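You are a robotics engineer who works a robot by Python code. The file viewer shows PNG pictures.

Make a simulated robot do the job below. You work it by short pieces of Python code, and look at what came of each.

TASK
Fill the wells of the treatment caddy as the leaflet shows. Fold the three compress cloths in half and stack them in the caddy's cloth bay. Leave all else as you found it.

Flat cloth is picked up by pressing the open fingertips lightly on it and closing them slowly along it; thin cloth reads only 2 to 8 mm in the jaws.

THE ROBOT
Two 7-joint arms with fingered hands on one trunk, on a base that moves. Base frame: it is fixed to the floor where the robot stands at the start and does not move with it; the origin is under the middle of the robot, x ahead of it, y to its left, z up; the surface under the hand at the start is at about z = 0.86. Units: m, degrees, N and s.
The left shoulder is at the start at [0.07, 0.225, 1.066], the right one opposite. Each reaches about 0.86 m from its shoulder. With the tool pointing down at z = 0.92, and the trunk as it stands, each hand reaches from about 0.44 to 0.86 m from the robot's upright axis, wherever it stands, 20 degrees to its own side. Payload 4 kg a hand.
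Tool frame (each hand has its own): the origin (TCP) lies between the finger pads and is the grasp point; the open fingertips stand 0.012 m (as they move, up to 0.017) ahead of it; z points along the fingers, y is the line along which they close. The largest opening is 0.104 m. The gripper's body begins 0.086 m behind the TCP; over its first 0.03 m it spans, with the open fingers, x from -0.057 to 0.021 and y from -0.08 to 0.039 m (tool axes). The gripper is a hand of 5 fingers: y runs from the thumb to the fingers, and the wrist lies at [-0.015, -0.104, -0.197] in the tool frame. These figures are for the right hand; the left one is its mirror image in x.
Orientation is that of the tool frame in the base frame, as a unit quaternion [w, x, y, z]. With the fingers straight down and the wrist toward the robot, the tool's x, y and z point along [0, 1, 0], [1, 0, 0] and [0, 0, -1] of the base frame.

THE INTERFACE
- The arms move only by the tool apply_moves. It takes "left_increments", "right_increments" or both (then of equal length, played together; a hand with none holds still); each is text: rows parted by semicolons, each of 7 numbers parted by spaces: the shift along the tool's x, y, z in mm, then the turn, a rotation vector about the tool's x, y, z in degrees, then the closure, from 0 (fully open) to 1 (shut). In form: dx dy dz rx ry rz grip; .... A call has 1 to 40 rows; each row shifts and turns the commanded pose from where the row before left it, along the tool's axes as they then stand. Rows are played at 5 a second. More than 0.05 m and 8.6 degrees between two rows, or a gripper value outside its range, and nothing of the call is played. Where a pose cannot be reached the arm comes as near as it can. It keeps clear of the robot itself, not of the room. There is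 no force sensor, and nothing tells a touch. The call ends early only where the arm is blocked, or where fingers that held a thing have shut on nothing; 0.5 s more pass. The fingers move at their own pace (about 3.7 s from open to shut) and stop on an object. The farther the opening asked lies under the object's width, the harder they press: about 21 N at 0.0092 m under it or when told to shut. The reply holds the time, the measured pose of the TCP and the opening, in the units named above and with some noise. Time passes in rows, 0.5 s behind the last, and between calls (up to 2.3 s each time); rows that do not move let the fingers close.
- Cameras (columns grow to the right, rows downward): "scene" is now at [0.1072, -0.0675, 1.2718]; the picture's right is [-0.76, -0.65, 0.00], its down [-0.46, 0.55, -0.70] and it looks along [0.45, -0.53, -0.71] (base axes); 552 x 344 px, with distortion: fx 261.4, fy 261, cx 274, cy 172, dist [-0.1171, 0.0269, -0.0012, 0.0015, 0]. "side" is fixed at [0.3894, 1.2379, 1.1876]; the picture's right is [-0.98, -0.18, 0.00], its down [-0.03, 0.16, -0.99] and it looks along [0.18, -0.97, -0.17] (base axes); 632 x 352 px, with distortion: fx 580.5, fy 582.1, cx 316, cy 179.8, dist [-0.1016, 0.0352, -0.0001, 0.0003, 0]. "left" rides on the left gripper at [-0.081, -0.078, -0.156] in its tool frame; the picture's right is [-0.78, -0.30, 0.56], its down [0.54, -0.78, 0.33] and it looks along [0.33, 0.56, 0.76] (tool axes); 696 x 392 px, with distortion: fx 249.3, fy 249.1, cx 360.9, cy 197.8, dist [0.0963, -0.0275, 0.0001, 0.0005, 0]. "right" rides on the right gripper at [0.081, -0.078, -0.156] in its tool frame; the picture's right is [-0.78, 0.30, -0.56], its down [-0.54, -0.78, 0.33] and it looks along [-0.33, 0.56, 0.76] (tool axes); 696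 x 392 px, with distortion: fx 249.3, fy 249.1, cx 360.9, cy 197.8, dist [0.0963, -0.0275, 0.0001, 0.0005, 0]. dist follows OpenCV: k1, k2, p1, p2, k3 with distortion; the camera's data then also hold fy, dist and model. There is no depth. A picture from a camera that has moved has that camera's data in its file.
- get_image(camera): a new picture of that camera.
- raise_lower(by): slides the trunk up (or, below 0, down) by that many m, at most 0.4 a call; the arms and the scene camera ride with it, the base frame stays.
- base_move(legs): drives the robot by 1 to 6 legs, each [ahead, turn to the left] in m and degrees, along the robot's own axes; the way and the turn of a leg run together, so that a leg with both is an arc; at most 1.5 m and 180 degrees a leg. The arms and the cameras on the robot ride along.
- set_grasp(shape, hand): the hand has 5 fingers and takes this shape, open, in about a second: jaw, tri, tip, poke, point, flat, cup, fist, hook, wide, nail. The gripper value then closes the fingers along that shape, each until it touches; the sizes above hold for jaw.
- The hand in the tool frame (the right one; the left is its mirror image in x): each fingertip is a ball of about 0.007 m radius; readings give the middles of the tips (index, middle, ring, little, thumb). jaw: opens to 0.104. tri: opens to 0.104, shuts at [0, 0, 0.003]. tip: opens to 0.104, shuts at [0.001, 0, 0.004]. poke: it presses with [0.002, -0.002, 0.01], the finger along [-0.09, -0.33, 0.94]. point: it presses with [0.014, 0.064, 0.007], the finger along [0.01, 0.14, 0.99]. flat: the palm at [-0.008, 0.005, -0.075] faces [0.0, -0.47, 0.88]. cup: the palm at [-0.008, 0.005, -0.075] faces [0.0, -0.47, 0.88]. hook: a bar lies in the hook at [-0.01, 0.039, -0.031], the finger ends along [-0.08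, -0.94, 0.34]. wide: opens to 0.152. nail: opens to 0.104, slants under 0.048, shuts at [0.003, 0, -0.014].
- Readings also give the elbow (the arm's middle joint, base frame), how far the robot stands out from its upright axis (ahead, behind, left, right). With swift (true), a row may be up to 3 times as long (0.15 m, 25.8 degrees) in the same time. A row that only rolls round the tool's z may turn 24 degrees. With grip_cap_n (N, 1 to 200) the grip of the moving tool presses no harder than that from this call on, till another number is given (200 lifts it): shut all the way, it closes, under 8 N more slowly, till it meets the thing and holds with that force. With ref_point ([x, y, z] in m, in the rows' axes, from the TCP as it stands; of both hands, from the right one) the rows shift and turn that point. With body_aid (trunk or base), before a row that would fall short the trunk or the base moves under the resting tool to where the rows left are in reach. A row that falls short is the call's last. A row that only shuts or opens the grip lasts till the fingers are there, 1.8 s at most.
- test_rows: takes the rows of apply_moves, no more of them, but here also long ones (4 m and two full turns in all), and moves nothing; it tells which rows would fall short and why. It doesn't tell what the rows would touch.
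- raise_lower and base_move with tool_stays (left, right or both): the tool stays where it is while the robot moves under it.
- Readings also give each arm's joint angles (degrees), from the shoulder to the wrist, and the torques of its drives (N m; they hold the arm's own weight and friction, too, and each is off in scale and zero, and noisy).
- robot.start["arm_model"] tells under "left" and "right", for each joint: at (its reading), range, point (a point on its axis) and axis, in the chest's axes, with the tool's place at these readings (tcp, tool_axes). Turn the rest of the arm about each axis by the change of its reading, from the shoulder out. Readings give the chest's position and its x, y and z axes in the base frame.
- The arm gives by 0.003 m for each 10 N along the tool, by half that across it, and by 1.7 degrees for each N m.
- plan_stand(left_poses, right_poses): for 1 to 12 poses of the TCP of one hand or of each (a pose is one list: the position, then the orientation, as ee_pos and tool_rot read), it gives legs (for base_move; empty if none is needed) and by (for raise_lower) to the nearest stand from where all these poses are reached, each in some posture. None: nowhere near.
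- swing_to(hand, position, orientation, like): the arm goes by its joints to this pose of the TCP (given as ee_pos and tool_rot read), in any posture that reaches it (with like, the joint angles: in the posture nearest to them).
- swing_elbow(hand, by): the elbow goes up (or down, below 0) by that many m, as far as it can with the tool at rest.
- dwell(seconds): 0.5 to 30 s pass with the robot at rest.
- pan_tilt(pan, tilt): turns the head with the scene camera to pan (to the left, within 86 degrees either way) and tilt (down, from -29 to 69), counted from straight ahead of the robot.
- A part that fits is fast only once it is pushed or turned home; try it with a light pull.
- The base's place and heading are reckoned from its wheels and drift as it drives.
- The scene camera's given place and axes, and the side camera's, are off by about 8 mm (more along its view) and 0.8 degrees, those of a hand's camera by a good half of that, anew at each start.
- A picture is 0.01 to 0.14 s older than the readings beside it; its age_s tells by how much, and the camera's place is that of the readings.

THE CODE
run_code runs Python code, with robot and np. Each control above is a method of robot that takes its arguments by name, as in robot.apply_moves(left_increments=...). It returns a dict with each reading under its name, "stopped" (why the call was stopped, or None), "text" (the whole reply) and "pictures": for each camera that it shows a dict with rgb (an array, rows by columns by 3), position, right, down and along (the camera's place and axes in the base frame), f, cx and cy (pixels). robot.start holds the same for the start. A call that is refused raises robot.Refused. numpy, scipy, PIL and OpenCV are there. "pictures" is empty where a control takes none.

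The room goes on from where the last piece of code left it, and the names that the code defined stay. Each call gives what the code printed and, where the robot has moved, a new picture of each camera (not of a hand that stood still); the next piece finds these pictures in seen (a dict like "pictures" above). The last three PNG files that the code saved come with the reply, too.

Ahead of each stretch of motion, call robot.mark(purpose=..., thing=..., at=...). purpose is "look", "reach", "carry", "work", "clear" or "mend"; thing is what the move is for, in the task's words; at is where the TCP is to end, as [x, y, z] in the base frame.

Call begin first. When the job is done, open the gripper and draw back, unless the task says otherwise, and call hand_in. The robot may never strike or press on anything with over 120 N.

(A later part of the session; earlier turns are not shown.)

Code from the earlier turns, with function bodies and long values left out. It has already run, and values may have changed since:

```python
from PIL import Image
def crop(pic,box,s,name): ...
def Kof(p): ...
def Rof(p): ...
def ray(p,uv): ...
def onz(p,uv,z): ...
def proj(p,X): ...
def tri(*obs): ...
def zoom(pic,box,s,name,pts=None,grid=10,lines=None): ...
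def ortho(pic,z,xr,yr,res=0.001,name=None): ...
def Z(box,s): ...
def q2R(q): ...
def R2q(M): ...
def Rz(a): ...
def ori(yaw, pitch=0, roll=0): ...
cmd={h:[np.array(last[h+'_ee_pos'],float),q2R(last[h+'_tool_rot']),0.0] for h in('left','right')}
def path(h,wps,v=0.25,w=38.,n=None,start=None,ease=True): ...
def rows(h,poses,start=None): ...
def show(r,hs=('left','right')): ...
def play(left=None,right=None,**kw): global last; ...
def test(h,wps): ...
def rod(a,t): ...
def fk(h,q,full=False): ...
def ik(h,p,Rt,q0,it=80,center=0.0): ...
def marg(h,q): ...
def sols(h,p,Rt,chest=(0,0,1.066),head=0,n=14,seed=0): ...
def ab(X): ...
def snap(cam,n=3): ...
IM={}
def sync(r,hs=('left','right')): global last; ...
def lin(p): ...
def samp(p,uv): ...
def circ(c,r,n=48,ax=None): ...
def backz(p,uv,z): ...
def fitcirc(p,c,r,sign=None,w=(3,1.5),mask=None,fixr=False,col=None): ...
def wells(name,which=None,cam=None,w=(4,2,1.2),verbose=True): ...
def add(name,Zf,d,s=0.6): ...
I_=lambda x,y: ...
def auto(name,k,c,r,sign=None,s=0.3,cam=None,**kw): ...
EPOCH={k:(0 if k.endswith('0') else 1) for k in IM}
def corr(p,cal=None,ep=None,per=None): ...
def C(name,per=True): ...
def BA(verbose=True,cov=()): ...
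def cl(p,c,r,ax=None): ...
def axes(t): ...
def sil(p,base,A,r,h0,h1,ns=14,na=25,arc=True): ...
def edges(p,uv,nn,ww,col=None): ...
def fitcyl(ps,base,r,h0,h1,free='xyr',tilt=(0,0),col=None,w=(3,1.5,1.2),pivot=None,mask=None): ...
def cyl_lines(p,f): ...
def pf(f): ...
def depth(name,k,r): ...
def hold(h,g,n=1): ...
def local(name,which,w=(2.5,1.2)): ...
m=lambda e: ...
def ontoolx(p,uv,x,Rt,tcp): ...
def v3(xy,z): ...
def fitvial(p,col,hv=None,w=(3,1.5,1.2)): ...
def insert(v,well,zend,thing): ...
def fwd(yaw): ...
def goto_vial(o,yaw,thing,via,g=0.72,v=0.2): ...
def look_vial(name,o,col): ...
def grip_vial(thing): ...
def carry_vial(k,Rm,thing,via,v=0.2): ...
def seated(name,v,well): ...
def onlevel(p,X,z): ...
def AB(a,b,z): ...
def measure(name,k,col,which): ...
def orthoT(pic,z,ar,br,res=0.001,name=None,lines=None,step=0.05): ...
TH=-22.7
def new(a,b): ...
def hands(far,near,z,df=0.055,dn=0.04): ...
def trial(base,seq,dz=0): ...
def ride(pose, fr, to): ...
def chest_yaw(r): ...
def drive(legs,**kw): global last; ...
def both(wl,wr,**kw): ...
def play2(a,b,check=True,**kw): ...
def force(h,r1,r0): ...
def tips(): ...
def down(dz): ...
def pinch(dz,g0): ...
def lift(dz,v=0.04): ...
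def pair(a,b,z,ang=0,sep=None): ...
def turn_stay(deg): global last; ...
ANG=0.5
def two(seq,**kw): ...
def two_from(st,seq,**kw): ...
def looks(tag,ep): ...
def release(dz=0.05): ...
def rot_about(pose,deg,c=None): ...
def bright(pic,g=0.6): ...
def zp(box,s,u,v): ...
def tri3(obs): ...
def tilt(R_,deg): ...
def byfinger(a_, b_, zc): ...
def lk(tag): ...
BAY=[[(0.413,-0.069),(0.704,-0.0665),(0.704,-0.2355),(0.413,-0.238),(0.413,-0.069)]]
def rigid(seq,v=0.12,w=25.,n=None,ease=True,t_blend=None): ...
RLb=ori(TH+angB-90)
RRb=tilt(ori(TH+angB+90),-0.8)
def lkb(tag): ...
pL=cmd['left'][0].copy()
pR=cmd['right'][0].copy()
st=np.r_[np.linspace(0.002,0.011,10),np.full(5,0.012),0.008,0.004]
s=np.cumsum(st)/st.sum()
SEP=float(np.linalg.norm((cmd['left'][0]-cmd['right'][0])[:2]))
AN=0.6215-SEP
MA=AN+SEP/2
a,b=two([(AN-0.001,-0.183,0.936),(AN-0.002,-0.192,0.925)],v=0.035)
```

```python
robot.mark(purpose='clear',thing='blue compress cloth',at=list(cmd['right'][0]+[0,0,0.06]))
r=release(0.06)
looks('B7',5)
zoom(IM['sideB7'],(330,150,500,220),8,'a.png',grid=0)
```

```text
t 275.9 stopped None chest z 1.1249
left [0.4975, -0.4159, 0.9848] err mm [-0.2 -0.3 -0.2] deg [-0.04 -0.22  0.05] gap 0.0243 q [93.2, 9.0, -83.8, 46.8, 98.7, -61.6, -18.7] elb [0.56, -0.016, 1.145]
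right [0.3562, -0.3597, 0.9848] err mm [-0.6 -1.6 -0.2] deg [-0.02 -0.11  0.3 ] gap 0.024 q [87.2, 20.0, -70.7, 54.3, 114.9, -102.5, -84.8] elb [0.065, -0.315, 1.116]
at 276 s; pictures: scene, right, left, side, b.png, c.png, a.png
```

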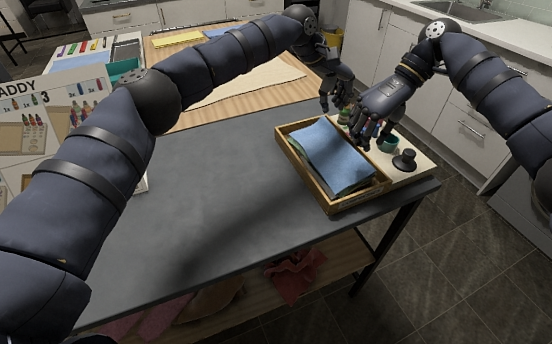

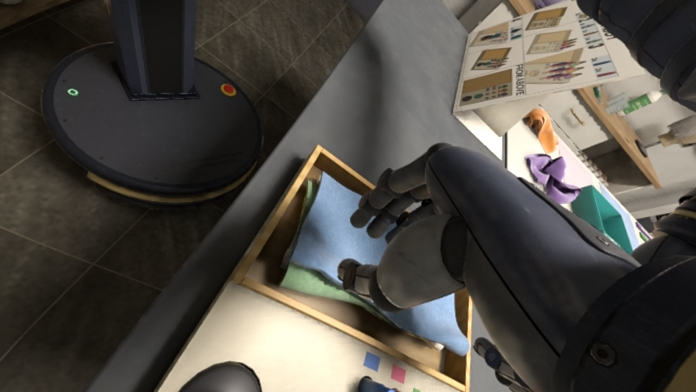

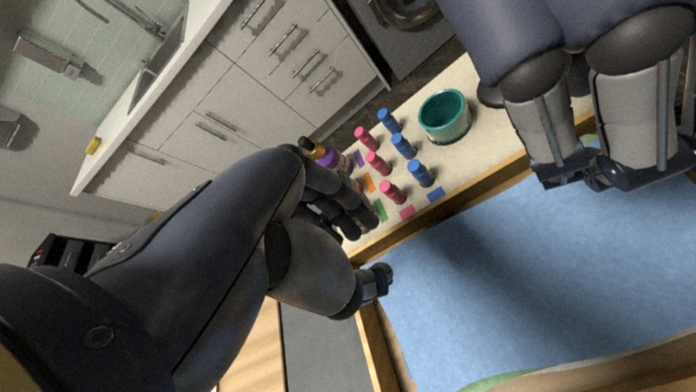

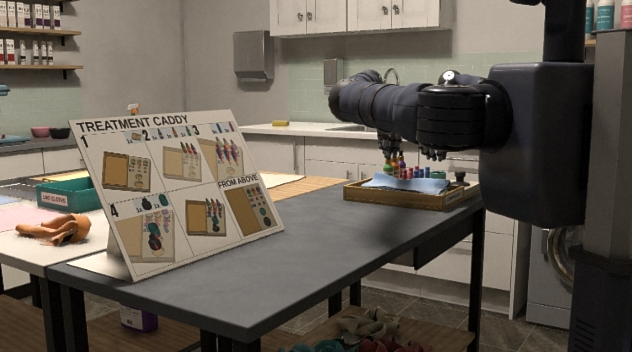

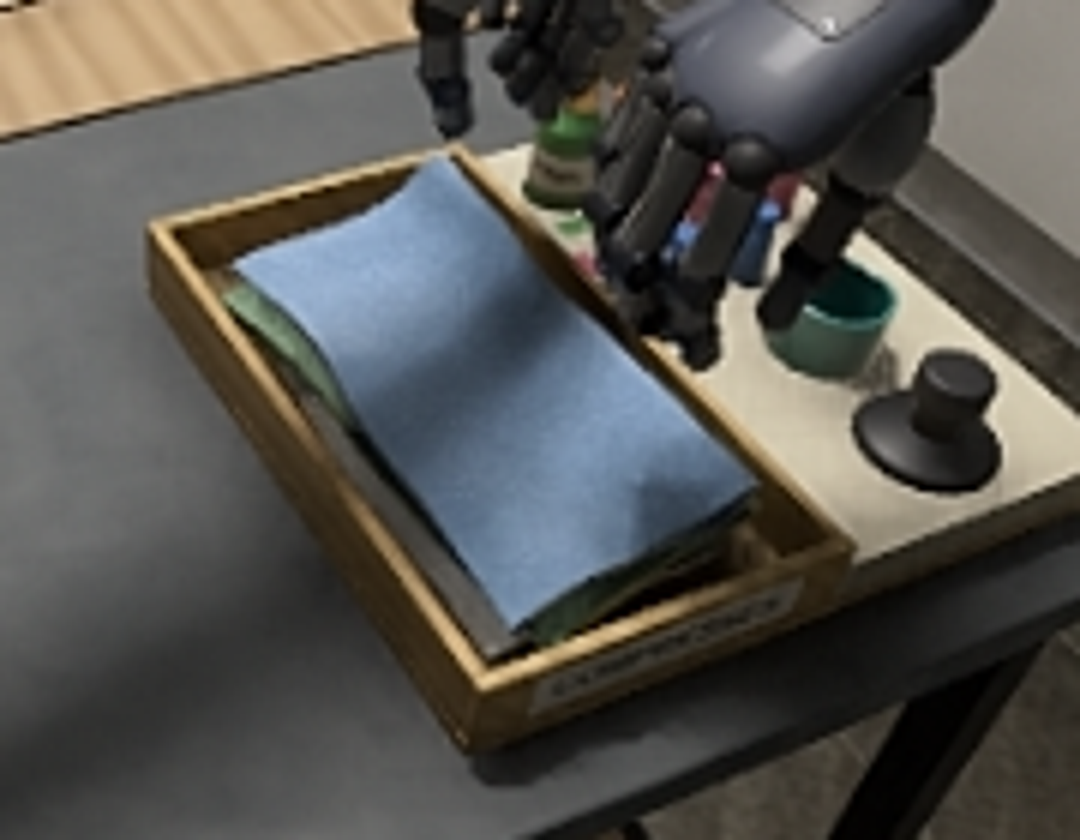

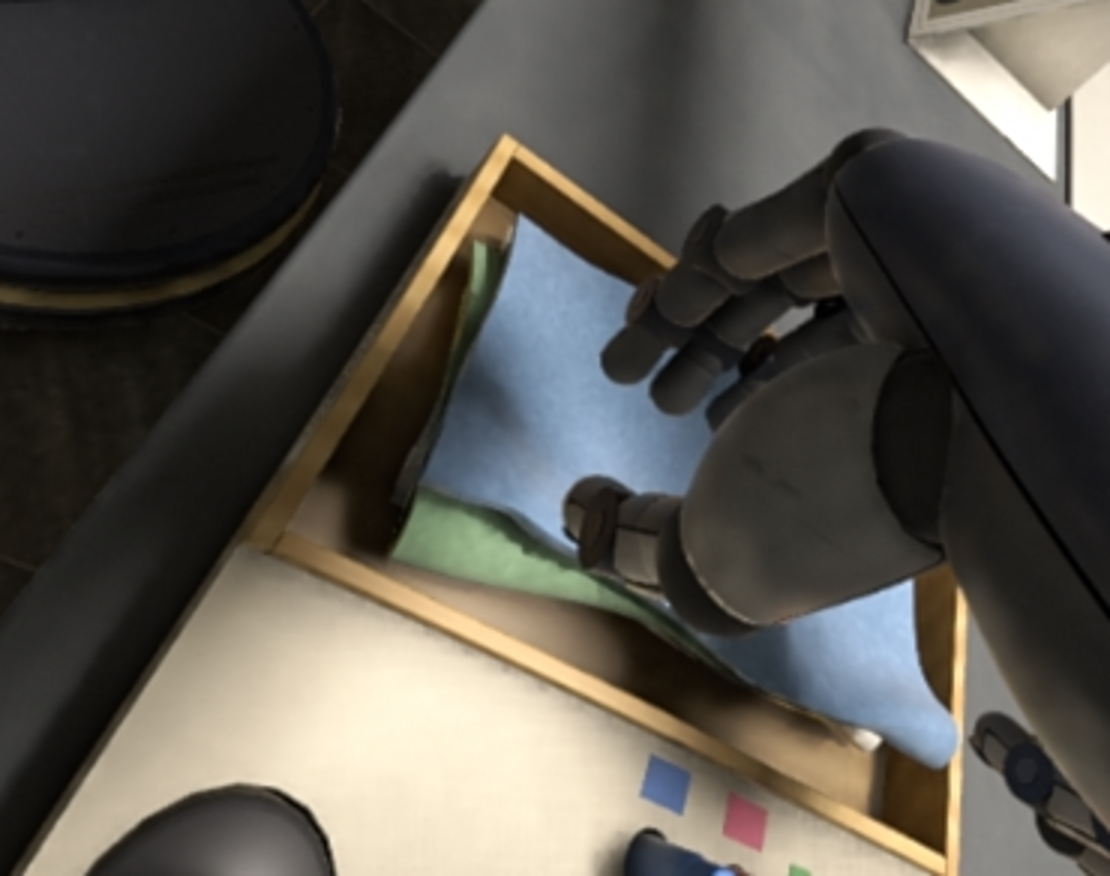

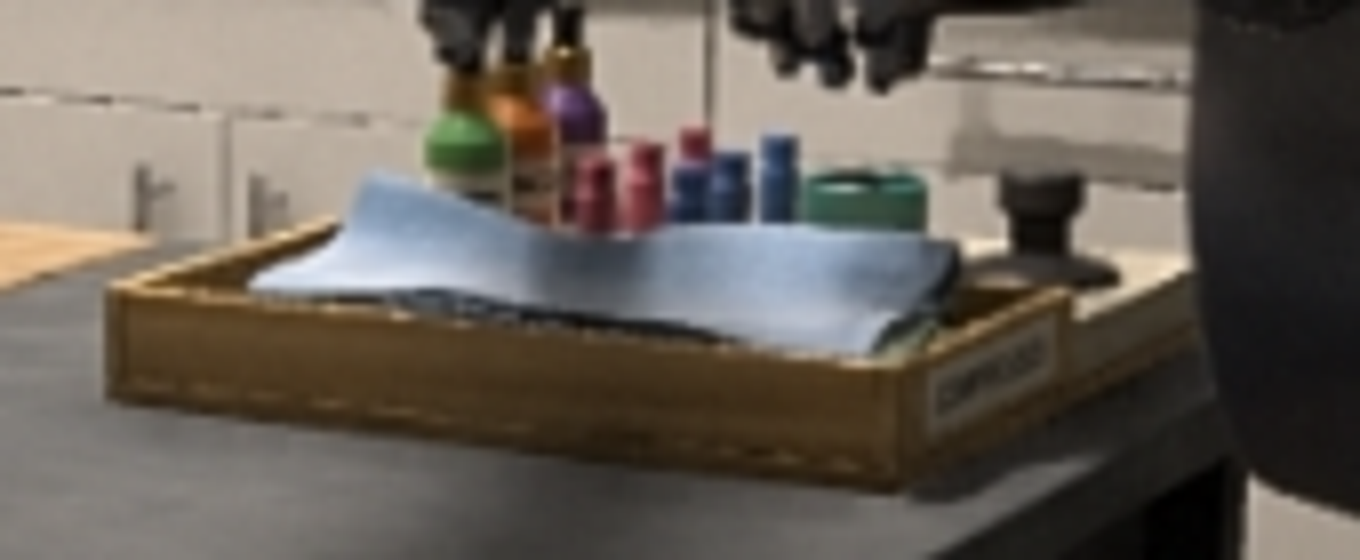

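```python
for c_ in('left','right','scene','side'): IM[c_+'B7']=snap(c_,6)
bS,bR,bD=(250,90),(150,100),(330,150)
P={'far fold':(zp(bR,3,950,735),zp(bS,6,440,158),zp(bD,8,378,174)),'near fold':(zp(bR,3,420,485),zp(bS,6,755,483),zp(bD,8,957,248)),'near free':(zp(bR,3,520,214),zp(bS,6,510,630),zp(bD,8,868,355)),'far free':(None,zp(bS,6,234,265),zp(bD,8,250,285))}
for k,(r_,s_,d_) in P.items():
    X,e=tri3(([('rightB7',r_)] if r_ else [])+[('sceneB7',s_),('sideB7',d_)]); print(k,ab(X).round(4),round(e,1))
zoom(bright(IM['sceneB7'],0.65),(270,105,395,215),10,'a.png',grid=0)
zoom(bright(IM['rightB7'],0.6),(260,150,400,310),7,'b.png',grid=0)
ims=[orthoT(C(c_+'B7'),0.903,(0.39,0.73),(-0.26,-0.04),0.0005,lines=BAY) for c_ in('scene','left','right')]
W=Image.new('RGB',(sum(i.width for i in ims),ims[0].height)); x=0
for i in ims: W.paste(i,(x,0)); x+=i.width
W.save('c.png')
```

```text
far fold [ 0.6605 -0.1988  0.9298] 1.6
near fold [ 0.444  -0.2098  0.9177] 2.1
near free [ 0.4326 -0.0972  0.9001] 2.6
far free [ 0.6513 -0.0909  0.905 ] 0.9
at 276 s; pictures: a.png, b.png, c.png
```

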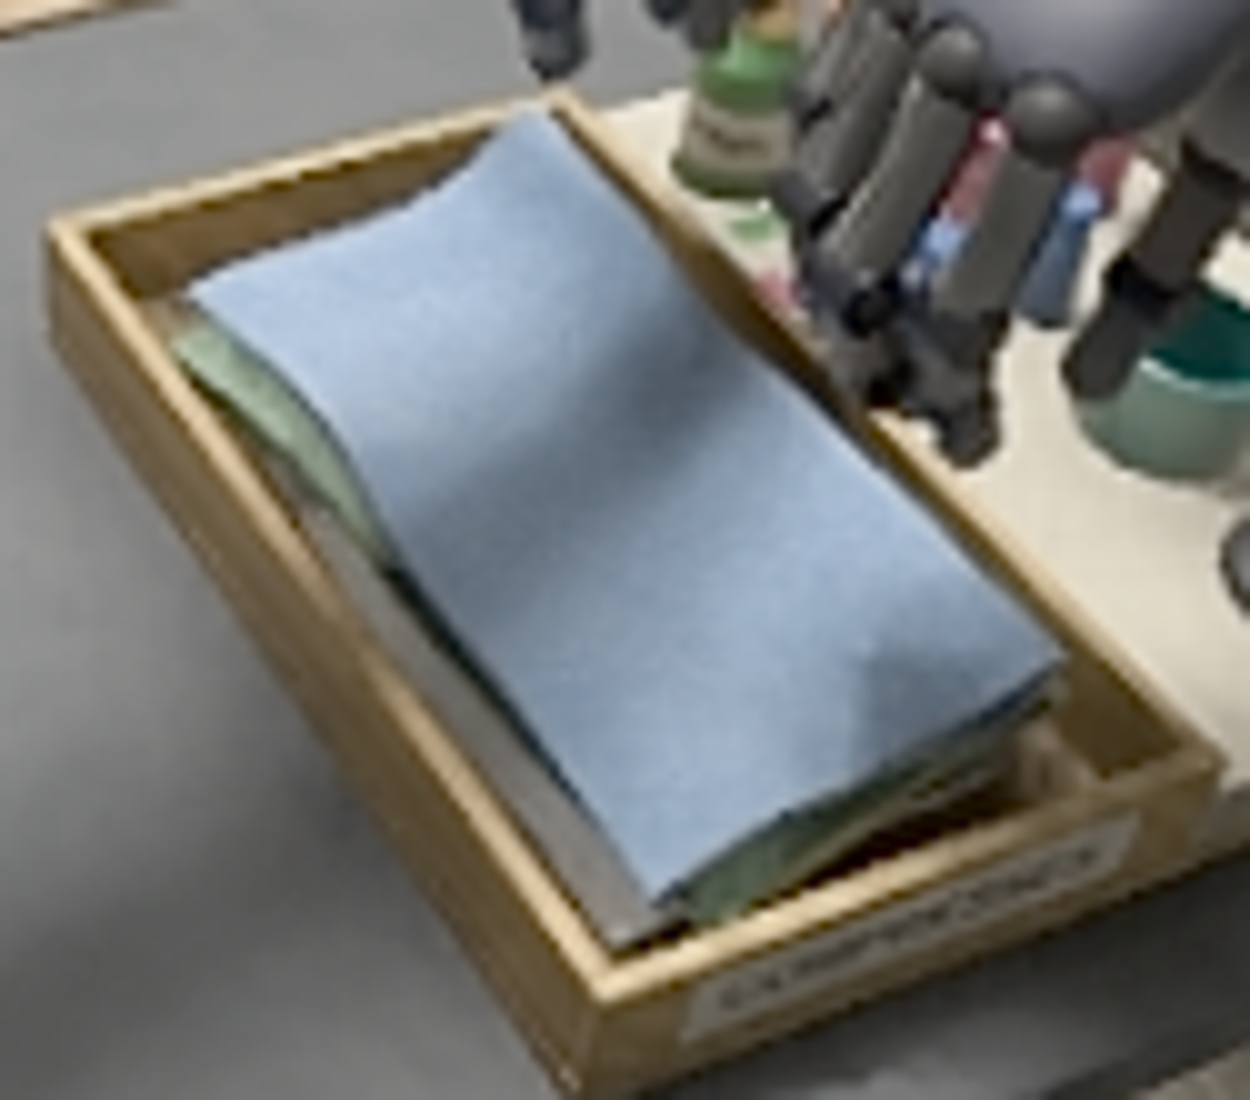

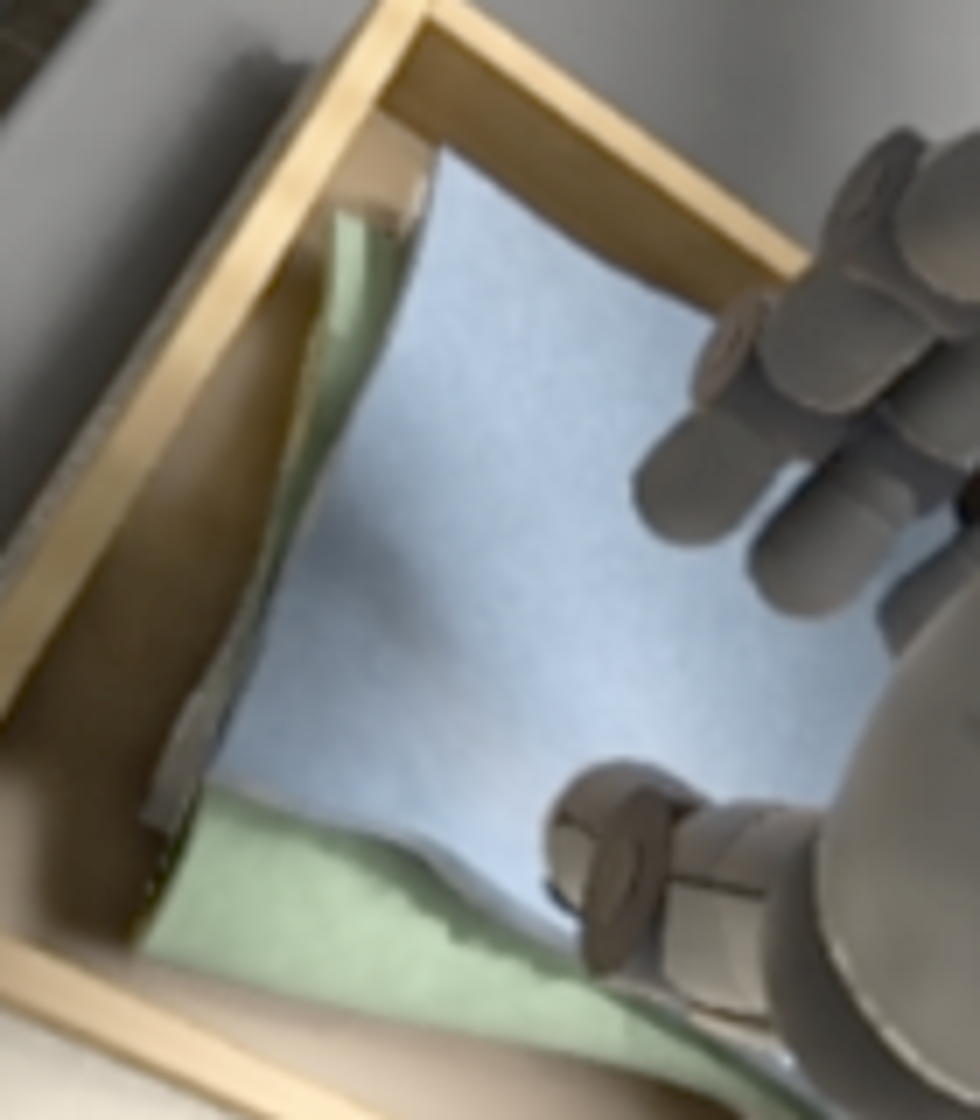

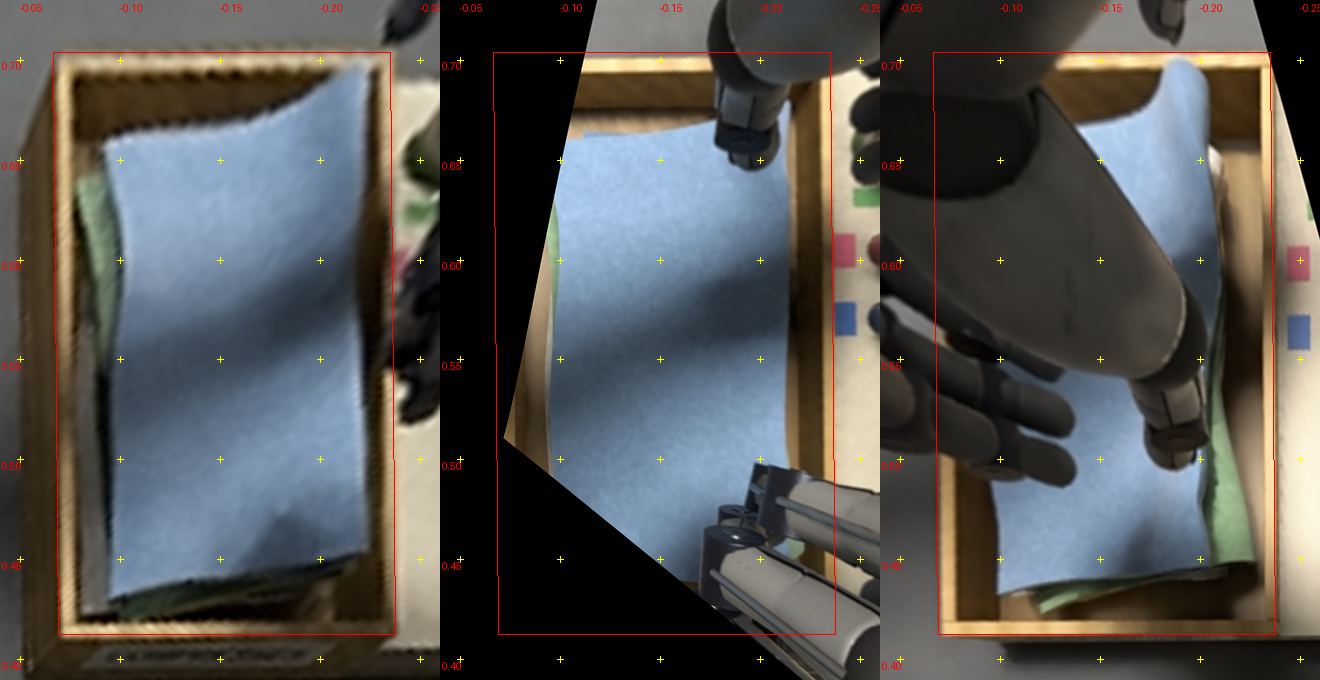

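```python
wl=[(AB(0.59,-0.11,1.025),ori(TH-86),0.6),(AB(0.50,0.10,1.06),ori(TH-65),0.0)]
wr=[(AB(0.41,-0.215,1.025),ori(TH+75),0.6),(AB(0.29,-0.27,1.05),ori(TH+35),0.0)]
a,b=both(wl,wr,v=0.15,w=28)
print(len(a)); print(robot.test_rows(left_increments=rows('left',a),right_increments=rows('right',b))['text'])
for x,y in zip(a,b): print(ab(x[0]).round(3),round(x[2],2),ab(y[0]).round(3),round(y[2],2))
```

```text
11
every row is in reach
left fingertips at the last pose, as now bent (base frame): [[0.494, -0.12, 1.055], [0.511, -0.119, 1.055], [0.527, -0.12, 1.059], [0.542, -0.12, 1.071], [0.498, -0.081, 1.056]]
right fingertips at the last pose, as now bent (base frame): [[0.181, -0.352, 1.046], [0.184, -0.369, 1.046], [0.189, -0.385, 1.05], [0.193, -0.399, 1.062], [0.144, -0.366, 1.047]]
[ 0.614 -0.174  0.995] 0.73 [ 0.454 -0.198  0.996] 0.73
[ 0.606 -0.152  1.008] 0.69 [ 0.437 -0.204  1.01 ] 0.68
[ 0.596 -0.126  1.02 ] 0.63 [ 0.418 -0.212  1.022] 0.63
[ 0.584 -0.097  1.029] 0.56 [ 0.399 -0.22   1.029] 0.55
[ 0.572 -0.066  1.037] 0.47 [ 0.379 -0.228  1.034] 0.46
[ 0.558 -0.034  1.044] 0.38 [ 0.36  -0.236  1.04 ] 0.37
[ 0.545 -0.003  1.05 ] 0.29 [ 0.342 -0.245  1.044] 0.28
[0.532 0.027 1.055] 0.2 [ 0.325 -0.252  1.047] 0.2
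[0.52  0.056 1.058] 0.12 [ 0.311 -0.259  1.049] 0.12
[0.509 0.08  1.06 ] 0.05 [ 0.299 -0.265  1.05 ] 0.05
[0.5  0.1  1.06] 0.0 [ 0.29 -0.27  1.05] 0.0
at 276 s; pictures: scene, side
```

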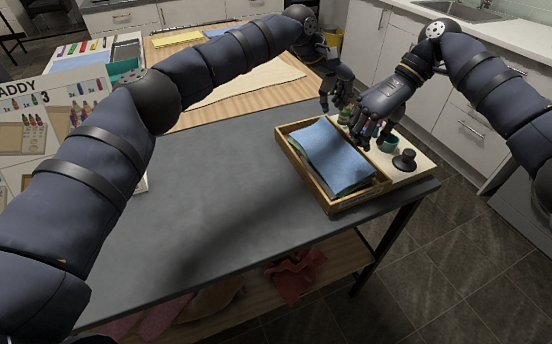

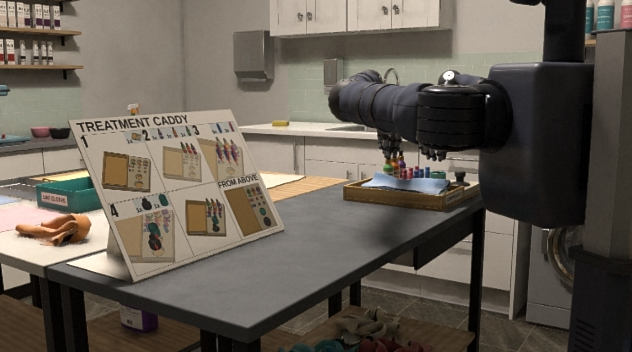

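```python
robot.mark(purpose='clear',thing='treatment caddy',at=list(b[-1][0]))
r=play2(a,b)
for c_ in('left','right','scene','side'): IM[c_+'F']=snap(c_,6); EPOCH[c_+'F']=5
zoom(IM['sceneF'],(265,80,450,225),7,'a.png',grid=0)
zoom(IM['sideF'],(330,140,500,220),8,'b.png',grid=0)
Image.fromarray(np.vstack([IM['leftF']['rgb'],IM['rightF']['rgb']])).resize((1392,1568),Image.BICUBIC).save('c.png')
```

```text
t 278.6 stopped None chest z 1.1254
left [0.4986, -0.1004, 1.0595] err mm [-1.3  0.3 -0.5] deg [-0.23 -0.12  0.34] gap 0.103 q [110.4, 61.2, -85.0, 129.0, 87.9, -72.9, 42.1] elb [0.681, 0.255, 1.189]
right [0.1629, -0.3624, 1.0497] err mm [-0.4 -1.4 -0.3] deg [ 0.02 -0.16  0.29] gap 0.097 q [87.7, 67.0, -65.3, 102.9, 114.3, -80.6, -31.5] elb [-0.196, -0.278, 1.128]
at 280 s; pictures: scene, right, left, side, a.png, b.png, c.png
```

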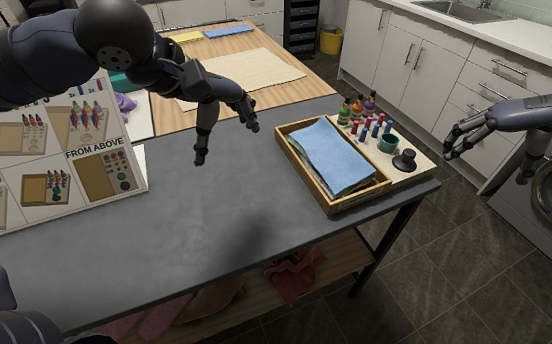

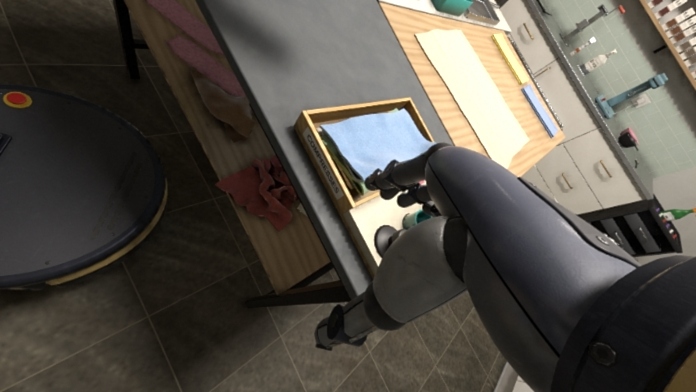

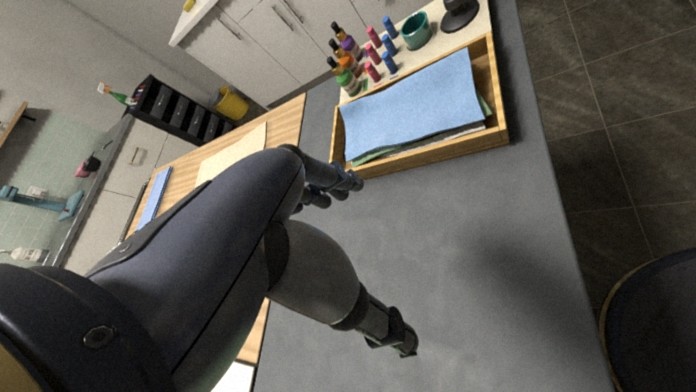

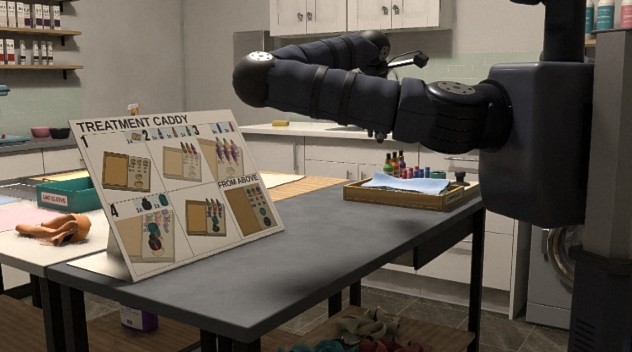

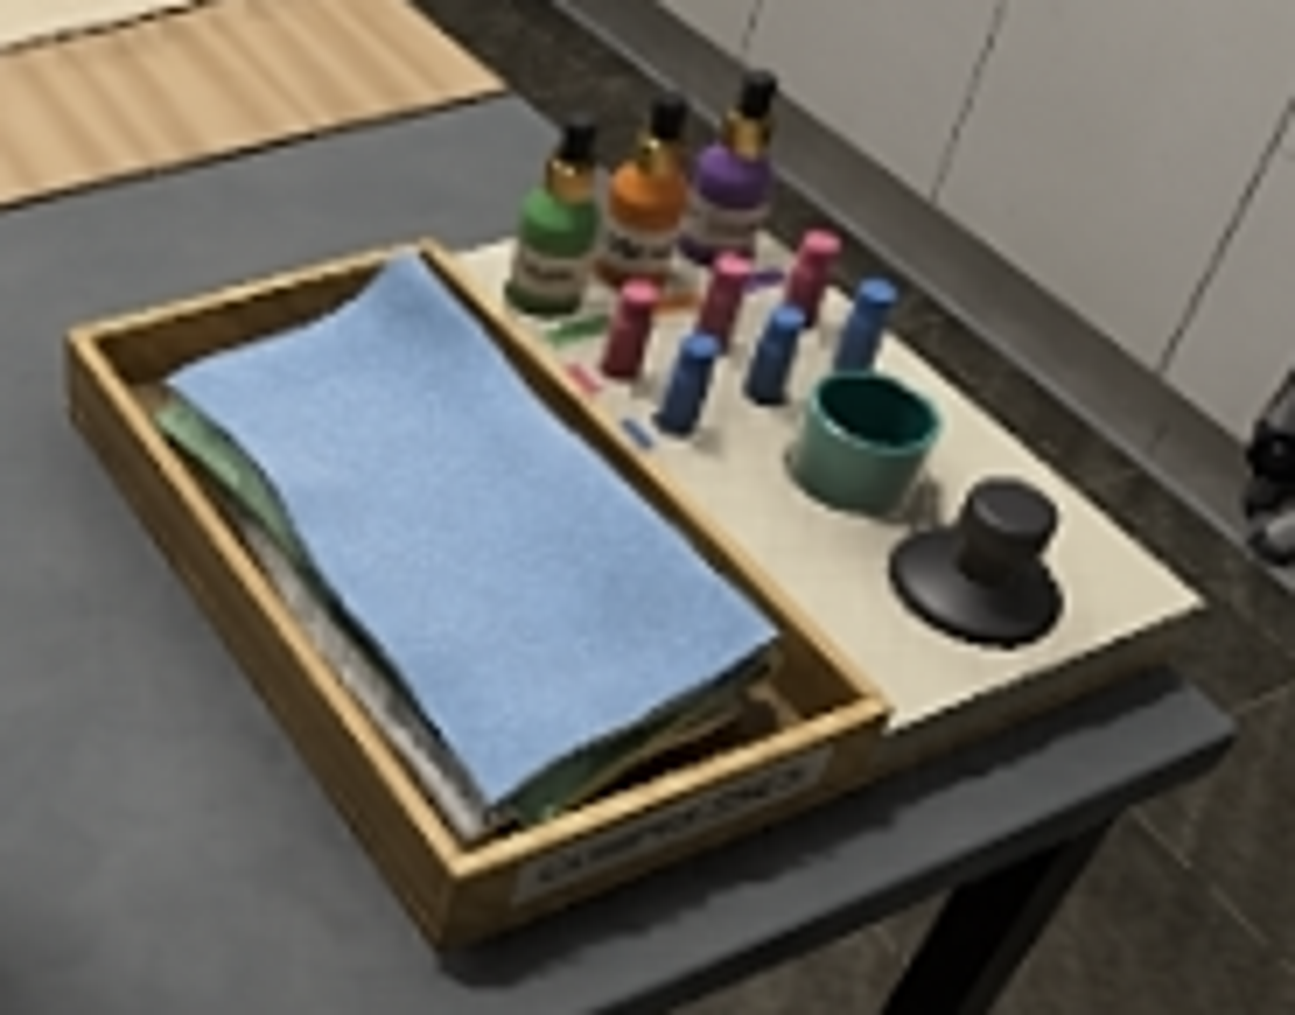

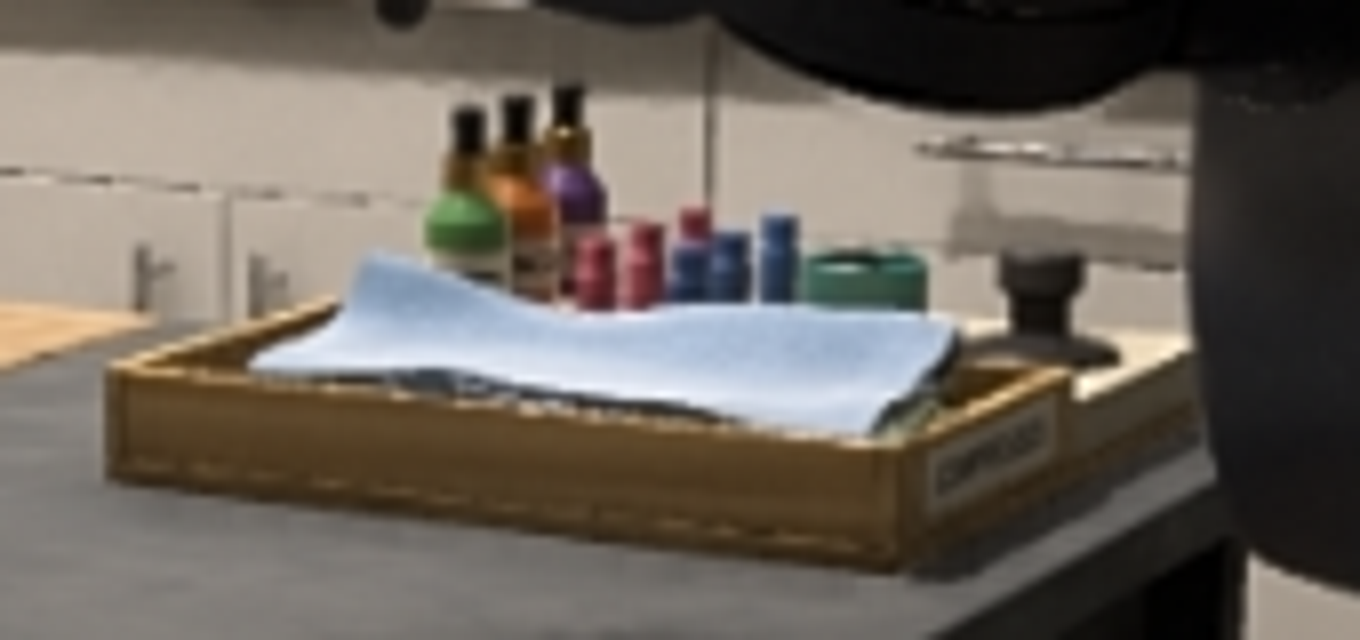

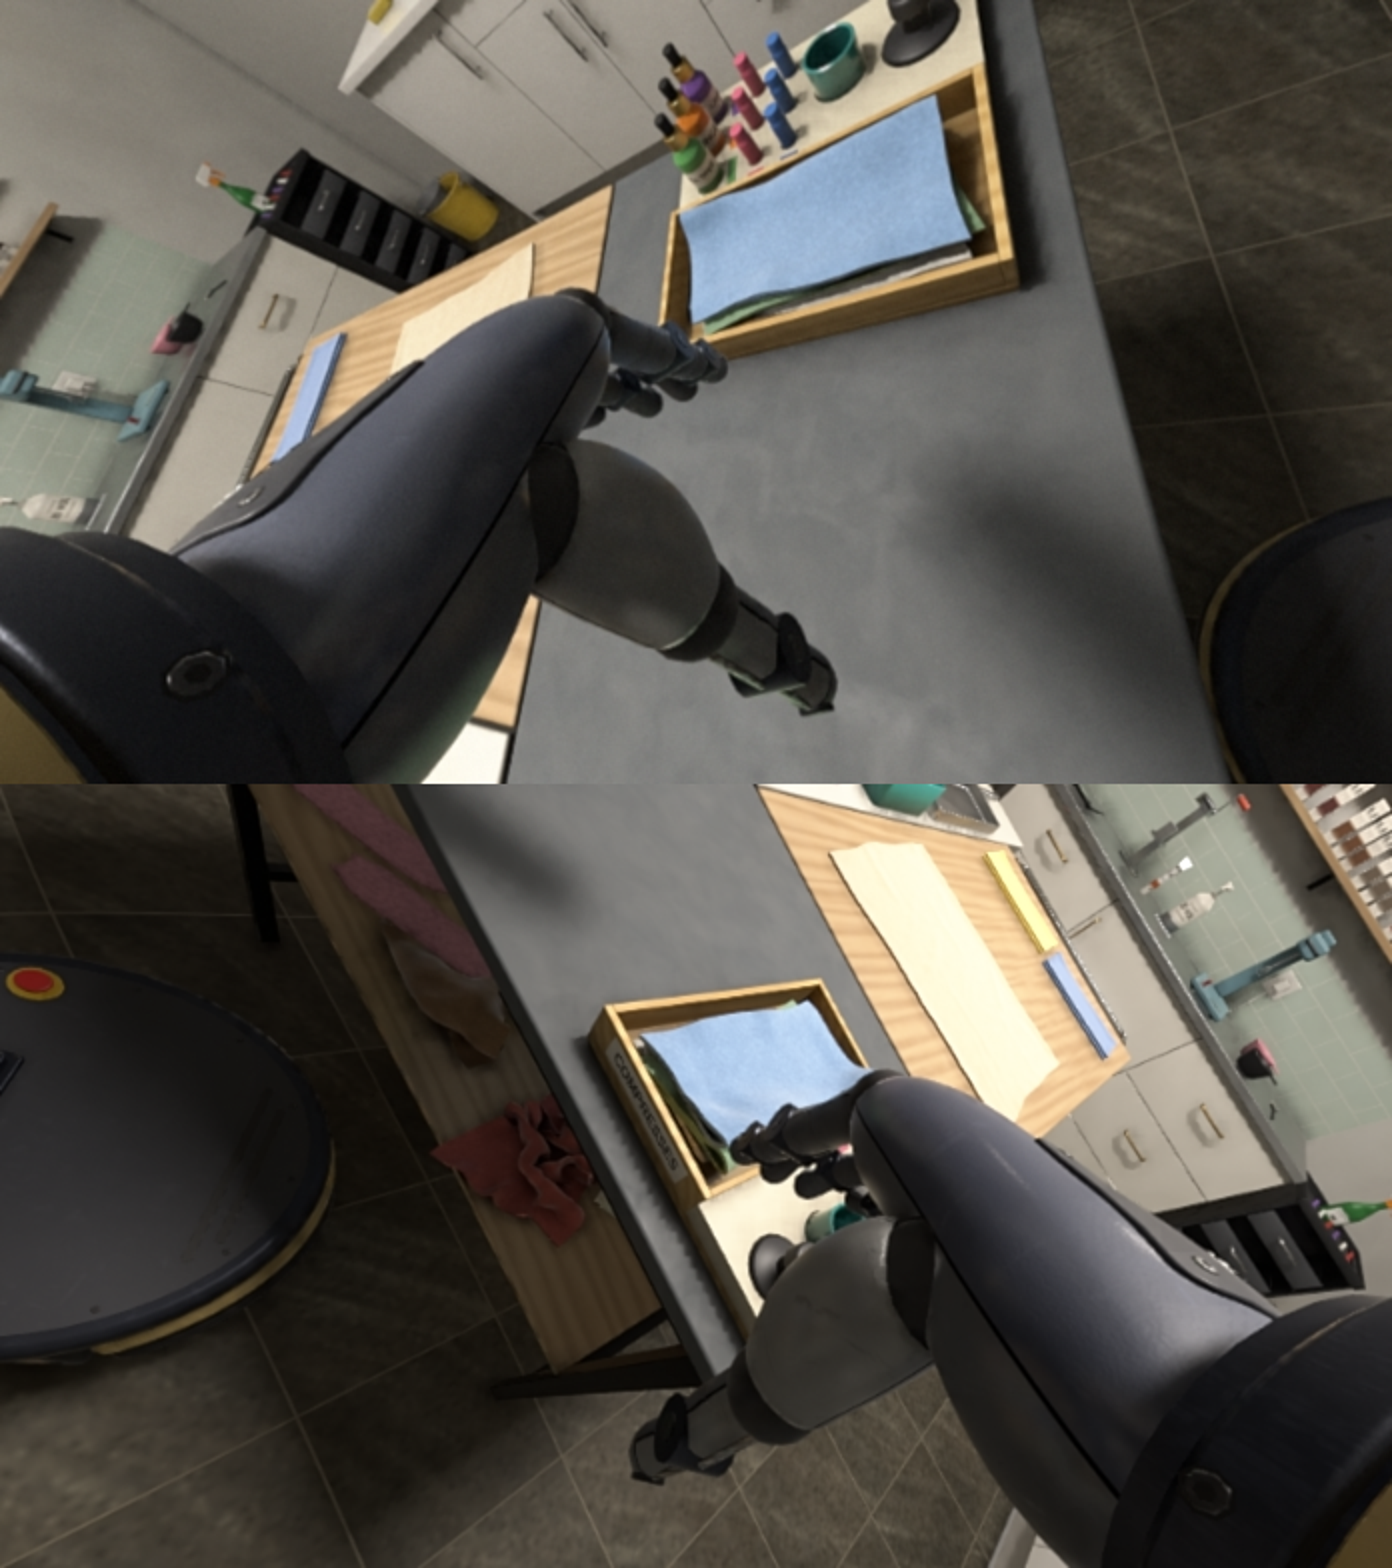

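```python
IM['rightF']=snap('right',10); IM['leftF']=snap('left',10)
zoom(bright(IM['rightF'],0.55),(300,100,400,215),10,'a.png',grid=0)
zoom(bright(IM['leftF'],0.7),(335,80,515,180),8,'b.png',grid=0)
```

```text
at 283 s; pictures: a.png, b.png
```

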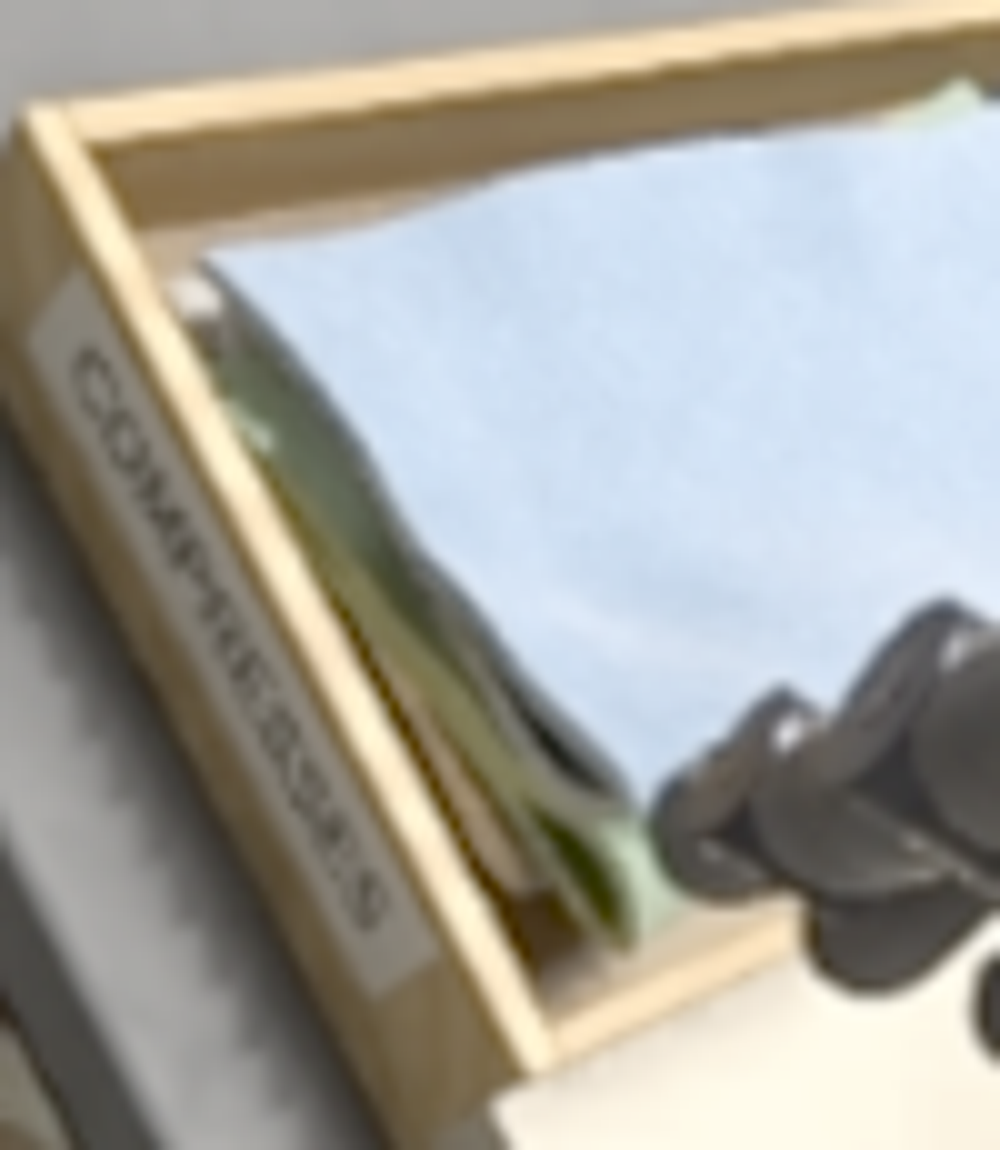

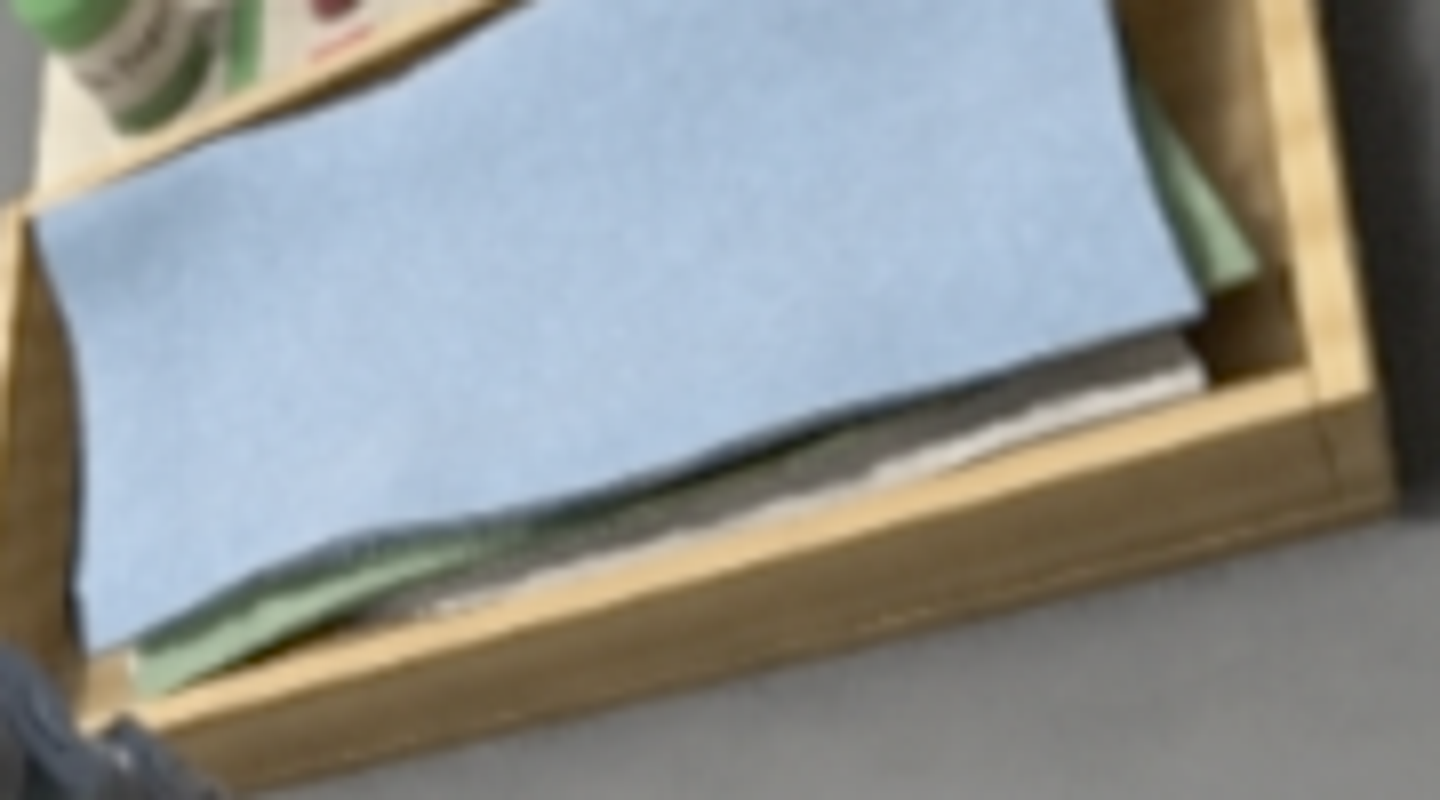

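Request:
hand_in()

```text
Handed in.
```

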